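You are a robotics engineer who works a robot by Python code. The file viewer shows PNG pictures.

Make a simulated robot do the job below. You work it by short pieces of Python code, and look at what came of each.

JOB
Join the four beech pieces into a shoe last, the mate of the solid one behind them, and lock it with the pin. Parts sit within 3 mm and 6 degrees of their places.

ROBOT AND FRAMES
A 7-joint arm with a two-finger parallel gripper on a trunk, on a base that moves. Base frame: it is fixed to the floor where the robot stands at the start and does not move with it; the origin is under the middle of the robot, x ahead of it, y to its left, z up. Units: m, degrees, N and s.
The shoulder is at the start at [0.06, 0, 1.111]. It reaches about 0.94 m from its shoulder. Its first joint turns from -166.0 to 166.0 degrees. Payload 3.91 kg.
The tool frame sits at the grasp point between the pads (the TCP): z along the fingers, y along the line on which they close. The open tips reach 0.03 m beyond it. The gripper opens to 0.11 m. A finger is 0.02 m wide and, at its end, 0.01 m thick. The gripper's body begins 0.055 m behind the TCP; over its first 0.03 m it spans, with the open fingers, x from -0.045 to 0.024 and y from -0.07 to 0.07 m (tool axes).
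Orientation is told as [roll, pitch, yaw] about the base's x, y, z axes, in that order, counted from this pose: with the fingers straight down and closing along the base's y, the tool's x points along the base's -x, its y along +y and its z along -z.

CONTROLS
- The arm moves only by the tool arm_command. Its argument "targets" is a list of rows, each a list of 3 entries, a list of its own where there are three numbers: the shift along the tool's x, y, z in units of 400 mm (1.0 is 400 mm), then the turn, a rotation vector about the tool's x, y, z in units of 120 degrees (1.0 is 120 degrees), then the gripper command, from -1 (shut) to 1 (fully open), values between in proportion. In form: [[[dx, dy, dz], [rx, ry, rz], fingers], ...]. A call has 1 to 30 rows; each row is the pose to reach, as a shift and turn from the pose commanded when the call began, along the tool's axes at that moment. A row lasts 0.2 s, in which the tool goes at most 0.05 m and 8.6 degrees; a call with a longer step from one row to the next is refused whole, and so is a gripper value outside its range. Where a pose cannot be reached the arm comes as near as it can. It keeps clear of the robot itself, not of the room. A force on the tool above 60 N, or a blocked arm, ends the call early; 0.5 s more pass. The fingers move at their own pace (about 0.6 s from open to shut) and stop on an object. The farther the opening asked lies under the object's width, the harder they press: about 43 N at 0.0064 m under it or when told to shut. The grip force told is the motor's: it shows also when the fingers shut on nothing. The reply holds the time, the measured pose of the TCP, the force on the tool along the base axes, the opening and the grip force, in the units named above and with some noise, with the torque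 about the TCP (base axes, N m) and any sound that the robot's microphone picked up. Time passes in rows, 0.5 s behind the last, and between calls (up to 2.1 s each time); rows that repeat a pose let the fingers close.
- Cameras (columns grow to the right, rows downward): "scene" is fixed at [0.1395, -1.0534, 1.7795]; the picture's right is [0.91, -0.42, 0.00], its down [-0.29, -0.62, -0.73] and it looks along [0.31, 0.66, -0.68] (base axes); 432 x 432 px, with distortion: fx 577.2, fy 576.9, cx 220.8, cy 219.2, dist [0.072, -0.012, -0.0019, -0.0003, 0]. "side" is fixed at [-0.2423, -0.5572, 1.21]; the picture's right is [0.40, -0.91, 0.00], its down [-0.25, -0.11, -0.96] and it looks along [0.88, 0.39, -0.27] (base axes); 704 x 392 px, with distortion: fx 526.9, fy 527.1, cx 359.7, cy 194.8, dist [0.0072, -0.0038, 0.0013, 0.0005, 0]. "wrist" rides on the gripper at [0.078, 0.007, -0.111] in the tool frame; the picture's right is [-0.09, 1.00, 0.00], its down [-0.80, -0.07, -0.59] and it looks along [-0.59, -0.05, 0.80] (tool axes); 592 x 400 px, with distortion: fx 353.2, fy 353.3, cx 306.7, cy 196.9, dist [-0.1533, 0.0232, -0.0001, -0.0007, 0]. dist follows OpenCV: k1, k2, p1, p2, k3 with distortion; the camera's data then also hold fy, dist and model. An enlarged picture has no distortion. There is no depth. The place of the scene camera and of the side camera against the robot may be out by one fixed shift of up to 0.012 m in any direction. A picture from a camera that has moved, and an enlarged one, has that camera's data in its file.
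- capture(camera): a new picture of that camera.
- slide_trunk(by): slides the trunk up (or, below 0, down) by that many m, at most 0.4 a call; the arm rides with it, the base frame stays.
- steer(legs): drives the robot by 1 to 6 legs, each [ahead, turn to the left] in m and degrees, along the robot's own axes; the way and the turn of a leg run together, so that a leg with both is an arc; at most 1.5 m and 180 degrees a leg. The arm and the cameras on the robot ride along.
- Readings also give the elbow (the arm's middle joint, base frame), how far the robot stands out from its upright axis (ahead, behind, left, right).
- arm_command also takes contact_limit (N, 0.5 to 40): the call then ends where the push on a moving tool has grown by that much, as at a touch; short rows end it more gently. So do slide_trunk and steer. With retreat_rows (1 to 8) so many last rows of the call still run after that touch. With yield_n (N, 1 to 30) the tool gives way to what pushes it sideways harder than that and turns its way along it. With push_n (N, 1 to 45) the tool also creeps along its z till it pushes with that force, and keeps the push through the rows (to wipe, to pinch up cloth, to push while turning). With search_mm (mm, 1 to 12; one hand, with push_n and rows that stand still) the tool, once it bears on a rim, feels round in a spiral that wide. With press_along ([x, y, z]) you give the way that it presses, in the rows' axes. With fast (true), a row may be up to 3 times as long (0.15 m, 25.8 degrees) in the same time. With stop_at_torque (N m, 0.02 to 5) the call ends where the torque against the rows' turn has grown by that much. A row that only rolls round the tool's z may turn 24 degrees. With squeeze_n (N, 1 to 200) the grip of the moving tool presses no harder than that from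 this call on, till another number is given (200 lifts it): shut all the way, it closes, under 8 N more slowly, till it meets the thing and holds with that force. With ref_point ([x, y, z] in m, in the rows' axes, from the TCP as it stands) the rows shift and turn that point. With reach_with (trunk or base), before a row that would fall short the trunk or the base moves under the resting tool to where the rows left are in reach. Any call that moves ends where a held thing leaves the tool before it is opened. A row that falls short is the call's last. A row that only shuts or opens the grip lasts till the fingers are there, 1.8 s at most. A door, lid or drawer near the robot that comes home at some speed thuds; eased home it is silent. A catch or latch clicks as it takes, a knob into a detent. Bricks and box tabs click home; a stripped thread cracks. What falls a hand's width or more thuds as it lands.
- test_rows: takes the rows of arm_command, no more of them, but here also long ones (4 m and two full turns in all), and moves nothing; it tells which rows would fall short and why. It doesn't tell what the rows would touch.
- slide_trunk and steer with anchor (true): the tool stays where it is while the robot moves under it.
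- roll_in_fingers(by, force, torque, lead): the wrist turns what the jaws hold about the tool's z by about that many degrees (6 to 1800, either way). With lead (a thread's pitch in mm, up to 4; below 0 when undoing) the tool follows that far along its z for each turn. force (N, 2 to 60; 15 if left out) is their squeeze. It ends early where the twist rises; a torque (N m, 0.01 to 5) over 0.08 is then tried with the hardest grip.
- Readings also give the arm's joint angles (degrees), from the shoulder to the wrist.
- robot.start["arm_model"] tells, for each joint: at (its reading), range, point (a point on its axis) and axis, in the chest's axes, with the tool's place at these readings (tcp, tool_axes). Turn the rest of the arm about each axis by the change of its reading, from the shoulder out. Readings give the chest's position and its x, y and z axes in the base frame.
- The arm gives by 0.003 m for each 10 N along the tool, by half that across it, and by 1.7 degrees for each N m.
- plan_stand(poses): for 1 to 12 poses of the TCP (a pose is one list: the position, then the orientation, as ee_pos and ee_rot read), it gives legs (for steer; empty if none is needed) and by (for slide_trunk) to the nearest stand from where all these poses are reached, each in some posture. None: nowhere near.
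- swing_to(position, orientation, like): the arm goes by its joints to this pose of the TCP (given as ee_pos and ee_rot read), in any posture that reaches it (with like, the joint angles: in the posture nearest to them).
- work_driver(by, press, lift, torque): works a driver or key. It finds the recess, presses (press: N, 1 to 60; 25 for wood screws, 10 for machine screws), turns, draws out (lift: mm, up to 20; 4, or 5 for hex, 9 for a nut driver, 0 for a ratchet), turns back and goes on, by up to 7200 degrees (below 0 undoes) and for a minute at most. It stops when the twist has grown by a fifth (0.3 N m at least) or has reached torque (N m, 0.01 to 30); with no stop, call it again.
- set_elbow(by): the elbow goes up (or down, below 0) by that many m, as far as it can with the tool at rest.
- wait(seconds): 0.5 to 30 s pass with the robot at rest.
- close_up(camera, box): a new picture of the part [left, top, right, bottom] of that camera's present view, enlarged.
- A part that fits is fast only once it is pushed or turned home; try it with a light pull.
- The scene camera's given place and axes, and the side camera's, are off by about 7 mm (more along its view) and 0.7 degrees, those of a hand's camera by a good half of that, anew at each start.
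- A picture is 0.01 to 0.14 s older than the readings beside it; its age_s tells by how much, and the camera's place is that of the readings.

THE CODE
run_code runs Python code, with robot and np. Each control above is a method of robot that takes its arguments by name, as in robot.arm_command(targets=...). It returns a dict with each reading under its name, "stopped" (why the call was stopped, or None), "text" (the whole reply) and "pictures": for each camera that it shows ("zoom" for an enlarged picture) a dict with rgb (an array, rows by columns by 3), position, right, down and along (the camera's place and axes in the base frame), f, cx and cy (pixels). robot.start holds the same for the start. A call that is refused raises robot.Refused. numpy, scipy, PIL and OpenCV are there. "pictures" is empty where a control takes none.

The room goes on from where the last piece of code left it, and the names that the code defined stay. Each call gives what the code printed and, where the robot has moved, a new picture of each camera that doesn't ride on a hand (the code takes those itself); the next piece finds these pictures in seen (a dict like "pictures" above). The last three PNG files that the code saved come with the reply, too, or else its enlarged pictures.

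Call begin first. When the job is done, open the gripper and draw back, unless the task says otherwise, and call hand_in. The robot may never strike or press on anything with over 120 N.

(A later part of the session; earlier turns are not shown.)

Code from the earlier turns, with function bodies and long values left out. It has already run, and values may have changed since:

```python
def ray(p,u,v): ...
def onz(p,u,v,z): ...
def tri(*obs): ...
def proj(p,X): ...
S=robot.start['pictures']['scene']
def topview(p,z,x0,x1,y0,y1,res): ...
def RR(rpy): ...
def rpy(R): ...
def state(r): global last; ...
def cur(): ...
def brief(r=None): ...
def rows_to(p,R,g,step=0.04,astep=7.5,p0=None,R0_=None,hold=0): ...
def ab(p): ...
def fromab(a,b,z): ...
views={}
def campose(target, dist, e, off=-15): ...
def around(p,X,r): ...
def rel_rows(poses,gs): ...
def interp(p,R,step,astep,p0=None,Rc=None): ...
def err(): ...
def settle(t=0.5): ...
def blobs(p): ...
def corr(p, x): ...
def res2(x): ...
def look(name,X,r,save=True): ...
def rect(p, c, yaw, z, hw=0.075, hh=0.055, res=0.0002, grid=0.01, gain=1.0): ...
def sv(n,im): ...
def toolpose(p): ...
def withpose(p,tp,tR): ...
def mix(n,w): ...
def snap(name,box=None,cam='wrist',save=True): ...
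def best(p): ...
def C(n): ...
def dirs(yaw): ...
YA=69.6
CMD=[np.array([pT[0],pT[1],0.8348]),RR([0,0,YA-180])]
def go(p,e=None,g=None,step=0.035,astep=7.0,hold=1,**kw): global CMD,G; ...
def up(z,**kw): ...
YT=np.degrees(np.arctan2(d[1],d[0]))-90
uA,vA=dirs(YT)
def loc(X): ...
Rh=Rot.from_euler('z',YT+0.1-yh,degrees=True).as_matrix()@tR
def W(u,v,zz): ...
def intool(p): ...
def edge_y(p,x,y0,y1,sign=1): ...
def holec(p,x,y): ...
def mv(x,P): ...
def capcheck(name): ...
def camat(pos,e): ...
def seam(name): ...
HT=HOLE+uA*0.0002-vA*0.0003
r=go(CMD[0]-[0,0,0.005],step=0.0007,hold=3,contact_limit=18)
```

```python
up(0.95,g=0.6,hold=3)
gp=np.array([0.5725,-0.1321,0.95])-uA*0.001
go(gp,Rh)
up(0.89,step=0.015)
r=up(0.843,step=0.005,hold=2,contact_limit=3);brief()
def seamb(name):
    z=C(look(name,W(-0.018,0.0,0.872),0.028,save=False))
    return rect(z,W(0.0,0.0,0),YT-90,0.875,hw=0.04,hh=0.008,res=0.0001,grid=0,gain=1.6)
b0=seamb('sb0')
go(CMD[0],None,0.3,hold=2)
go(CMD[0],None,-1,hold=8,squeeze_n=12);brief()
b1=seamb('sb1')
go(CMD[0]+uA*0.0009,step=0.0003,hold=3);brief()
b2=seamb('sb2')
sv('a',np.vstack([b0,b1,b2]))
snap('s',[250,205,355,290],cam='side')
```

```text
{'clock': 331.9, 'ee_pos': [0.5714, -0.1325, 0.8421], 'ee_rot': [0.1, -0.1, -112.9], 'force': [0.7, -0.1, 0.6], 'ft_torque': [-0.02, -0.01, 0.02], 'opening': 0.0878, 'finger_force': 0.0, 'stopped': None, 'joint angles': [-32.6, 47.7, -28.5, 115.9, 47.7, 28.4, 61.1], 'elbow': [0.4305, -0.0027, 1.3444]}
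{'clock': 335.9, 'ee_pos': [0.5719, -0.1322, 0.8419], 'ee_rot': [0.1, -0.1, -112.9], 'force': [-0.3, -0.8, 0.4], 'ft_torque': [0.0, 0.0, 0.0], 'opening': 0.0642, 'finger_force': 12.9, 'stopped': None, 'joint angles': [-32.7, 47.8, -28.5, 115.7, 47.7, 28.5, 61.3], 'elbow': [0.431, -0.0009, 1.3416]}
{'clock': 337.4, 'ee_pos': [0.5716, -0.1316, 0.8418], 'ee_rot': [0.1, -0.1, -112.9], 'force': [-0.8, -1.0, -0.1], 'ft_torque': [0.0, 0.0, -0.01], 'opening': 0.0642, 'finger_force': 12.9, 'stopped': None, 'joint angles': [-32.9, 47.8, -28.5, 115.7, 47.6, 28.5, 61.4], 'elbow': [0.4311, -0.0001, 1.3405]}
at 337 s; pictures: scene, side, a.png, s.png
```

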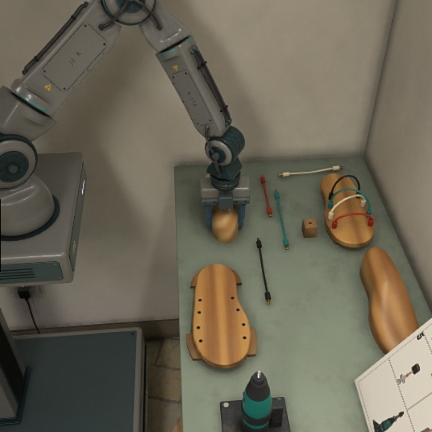

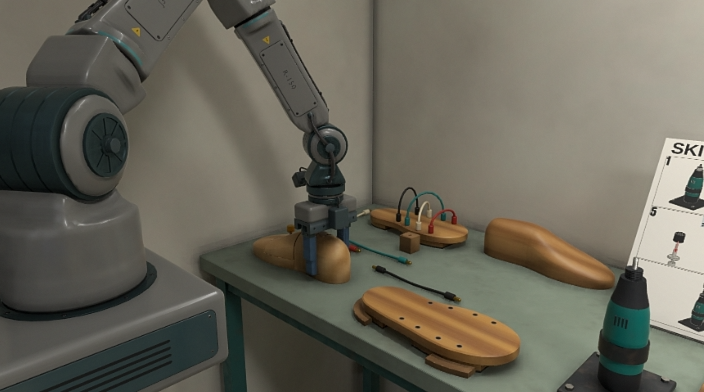

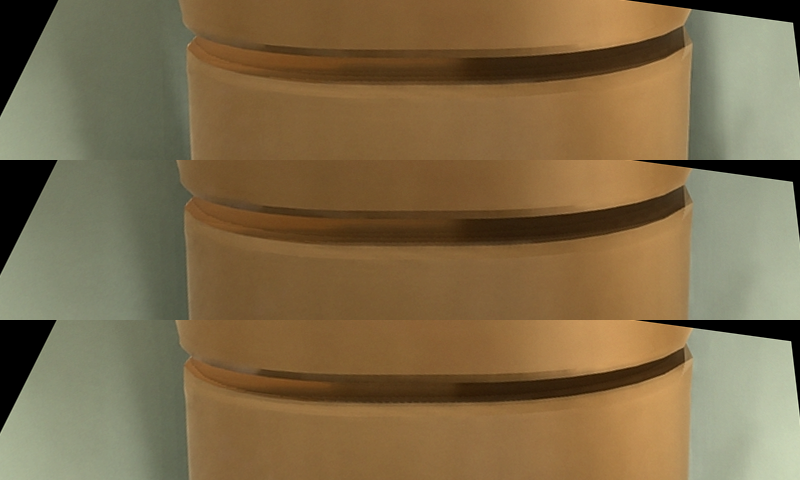

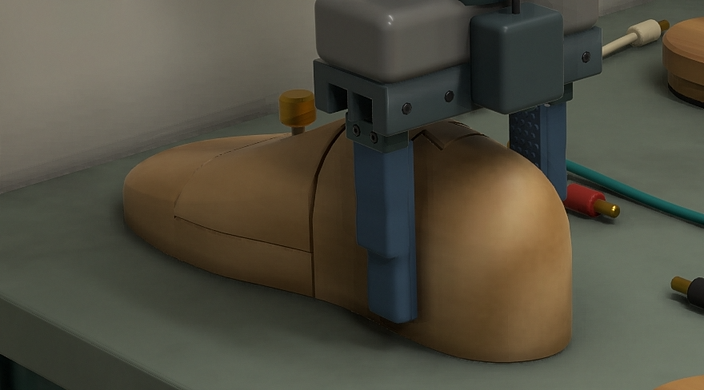

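```python
go(CMD[0]+uA*0.0010,step=0.0003,hold=3);brief()
b3=seamb('sb3')
go(CMD[0],None,0.6,hold=4)
up(0.96,step=0.015)
e=[0,18,YA-180];p=camat(W(0.0,0.0,1.10),e);go(p,e,g=1.0);settle();brief()
z=C(look('fin1',W(-0.01,0.0,0.87),0.05,save=False));print(loc(z['position']))
sv('b',rect(z,W(-0.01,0.0,0),YT,0.875,hw=0.055,hh=0.04,res=0.00012,grid=0.005,gain=1.4))
sv('a',np.vstack([b0,b1,b2,b3]))
snap('s',[245,210,360,295],cam='side')
```

```text
{'clock': 338.9, 'ee_pos': [0.573, -0.1315, 0.8409], 'ee_rot': [0.1, -0.1, -112.9], 'force': [-0.2, -1.2, 0.0], 'ft_torque': [-0.02, 0.0, 0.03], 'opening': 0.0642, 'finger_force': 12.6, 'stopped': None, 'joint angles': [-33.0, 47.8, -28.5, 115.6, 47.6, 28.5, 61.6], 'elbow': [0.4311, -0.0001, 1.3405]}
{'clock': 344.2, 'ee_pos': [0.5723, -0.1108, 0.9687], 'ee_rot': [0.0, 17.8, -110.6], 'force': [0.1, -0.1, -0.1], 'ft_torque': [0.01, -0.01, 0.02], 'opening': 0.1101, 'finger_force': 0.1, 'stopped': None, 'joint angles': [-28.3, 30.5, -29.6, 118.4, 48.8, 45.3, 54.0], 'elbow': [0.3503, -0.035, 1.4195]}
[ 0.8  -0.43]
at 344 s; pictures: scene, side, b.png, a.png, s.png
```

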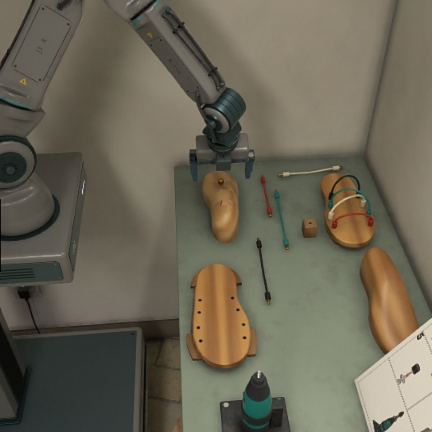

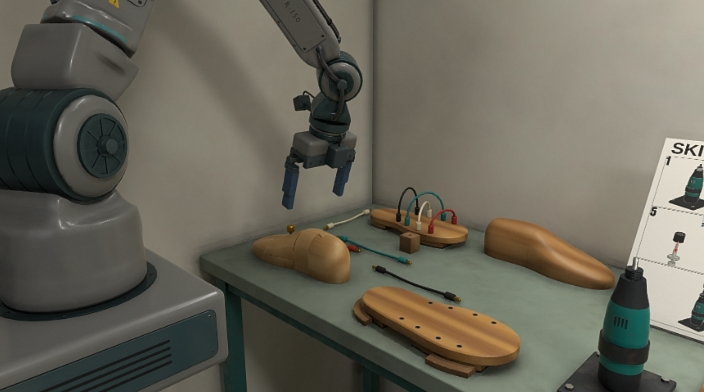

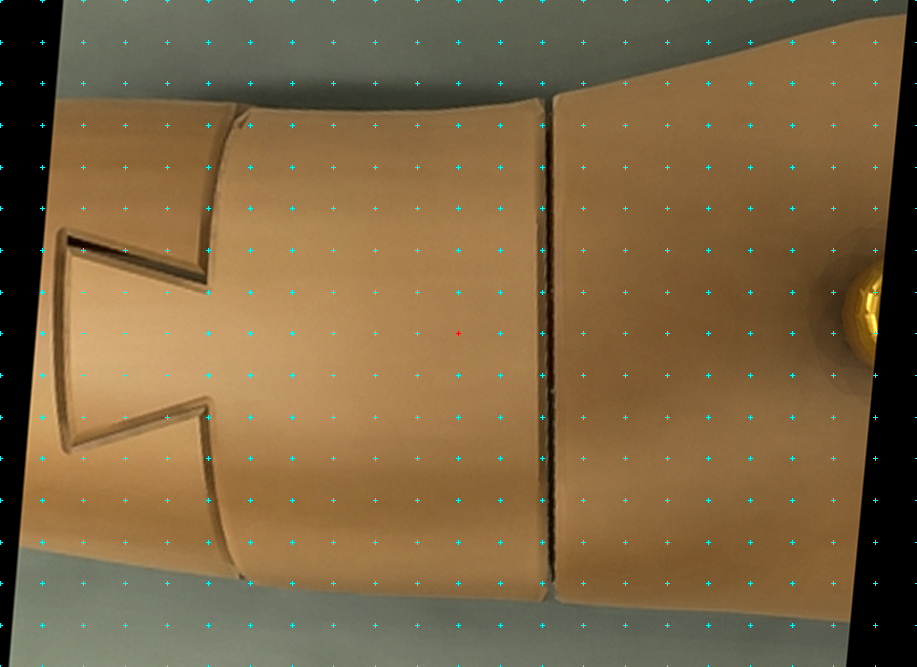

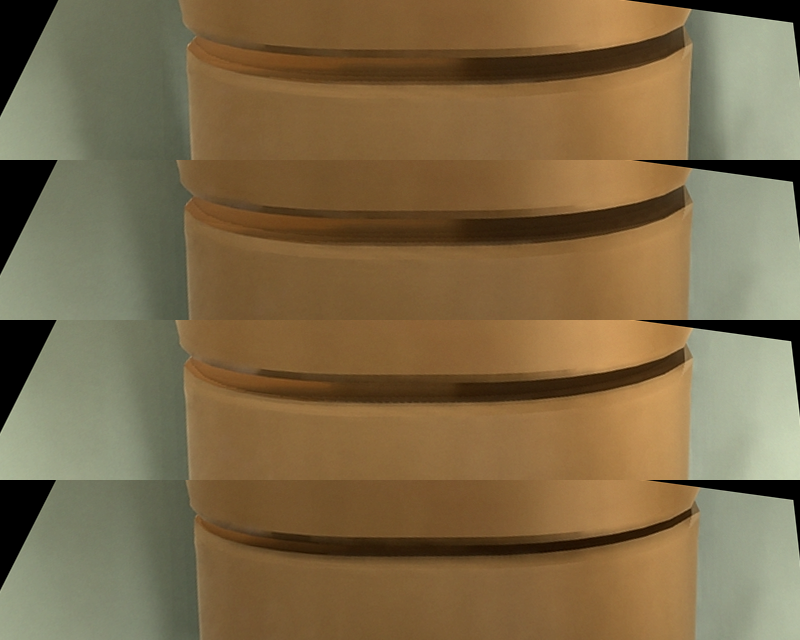

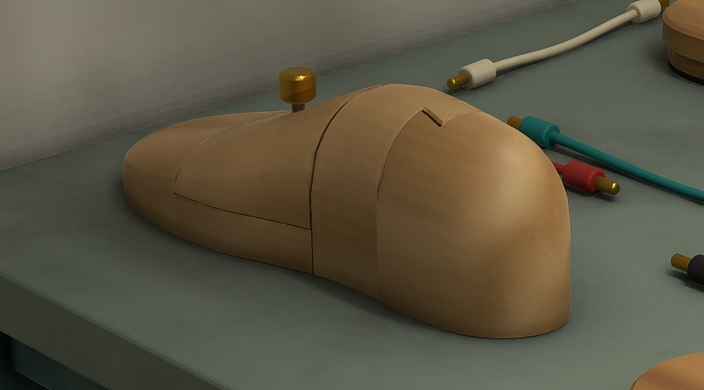

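```python
up(1.05,step=0.02)
go([0.42,-0.25,1.12],[0,0,-30]);settle(1.5);brief()
a=snap('endS',cam='scene',save=False);b=snap('endD',cam='side',save=False)
d=np.abs(a['rgb'].astype(int)-S['rgb'].astype(int)).max(2)
sv('a',np.hstack([S['rgb'],a['rgb'],np.repeat(np.clip(d*4,0,255).astype(np.uint8)[...,None],3,2)]))
snap('s',[240,190,630,330],cam='side')
snap('s2',[180,160,270,250],cam='scene')
```

```text
{'clock': 350.2, 'ee_pos': [0.4202, -0.2491, 1.1194], 'ee_rot': [0.0, 0.3, -30.2], 'force': [-0.4, -0.6, 0.9], 'ft_torque': [-0.01, 0.04, 0.01], 'opening': 0.1101, 'finger_force': 0.1, 'stopped': None, 'joint angles': [-21.0, 1.0, -35.7, 123.6, 0.7, 55.8, -5.3], 'elbow': [0.1696, -0.0702, 1.4903]}
at 350 s; pictures: scene, side, a.png, s.png, s2.png
```

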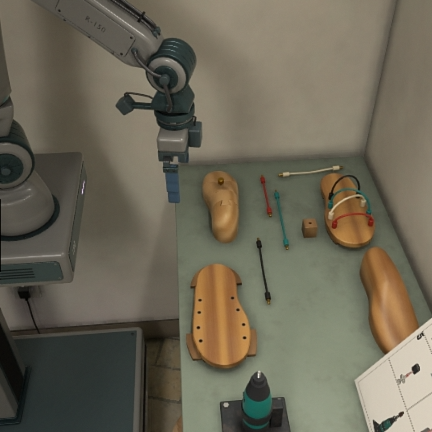

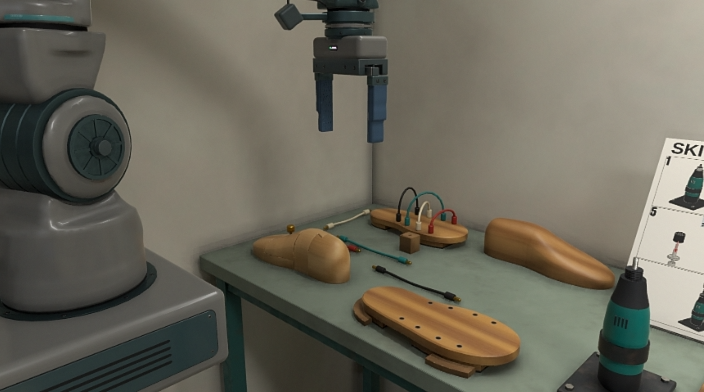

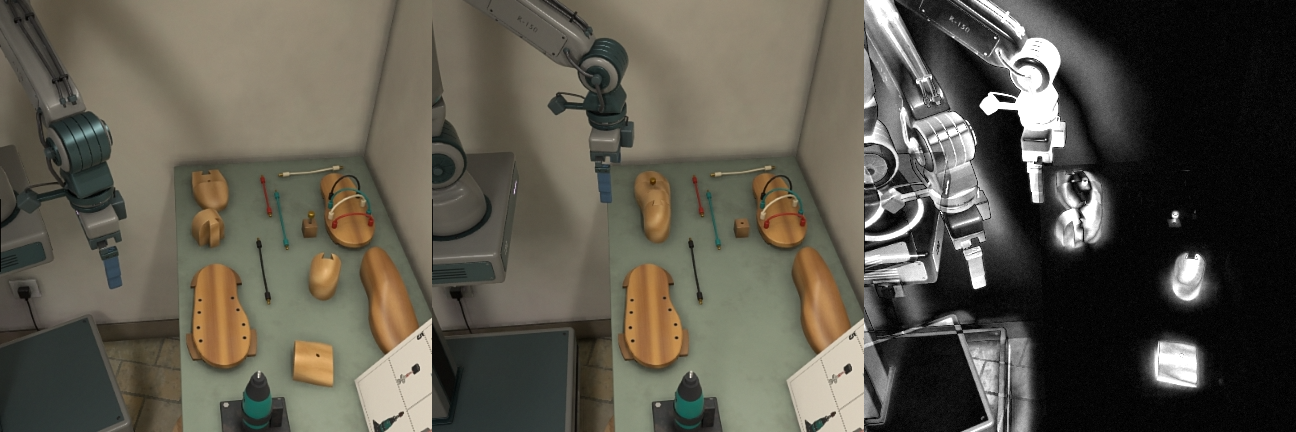

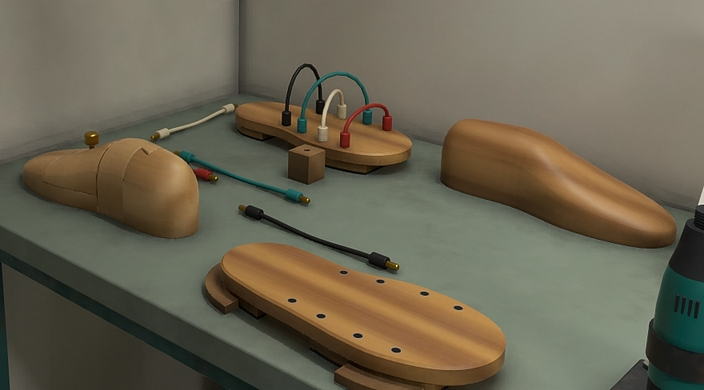

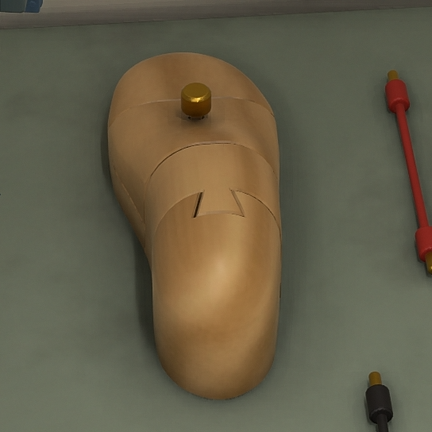

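Request:
hand_in()

```text
Handed in.
```

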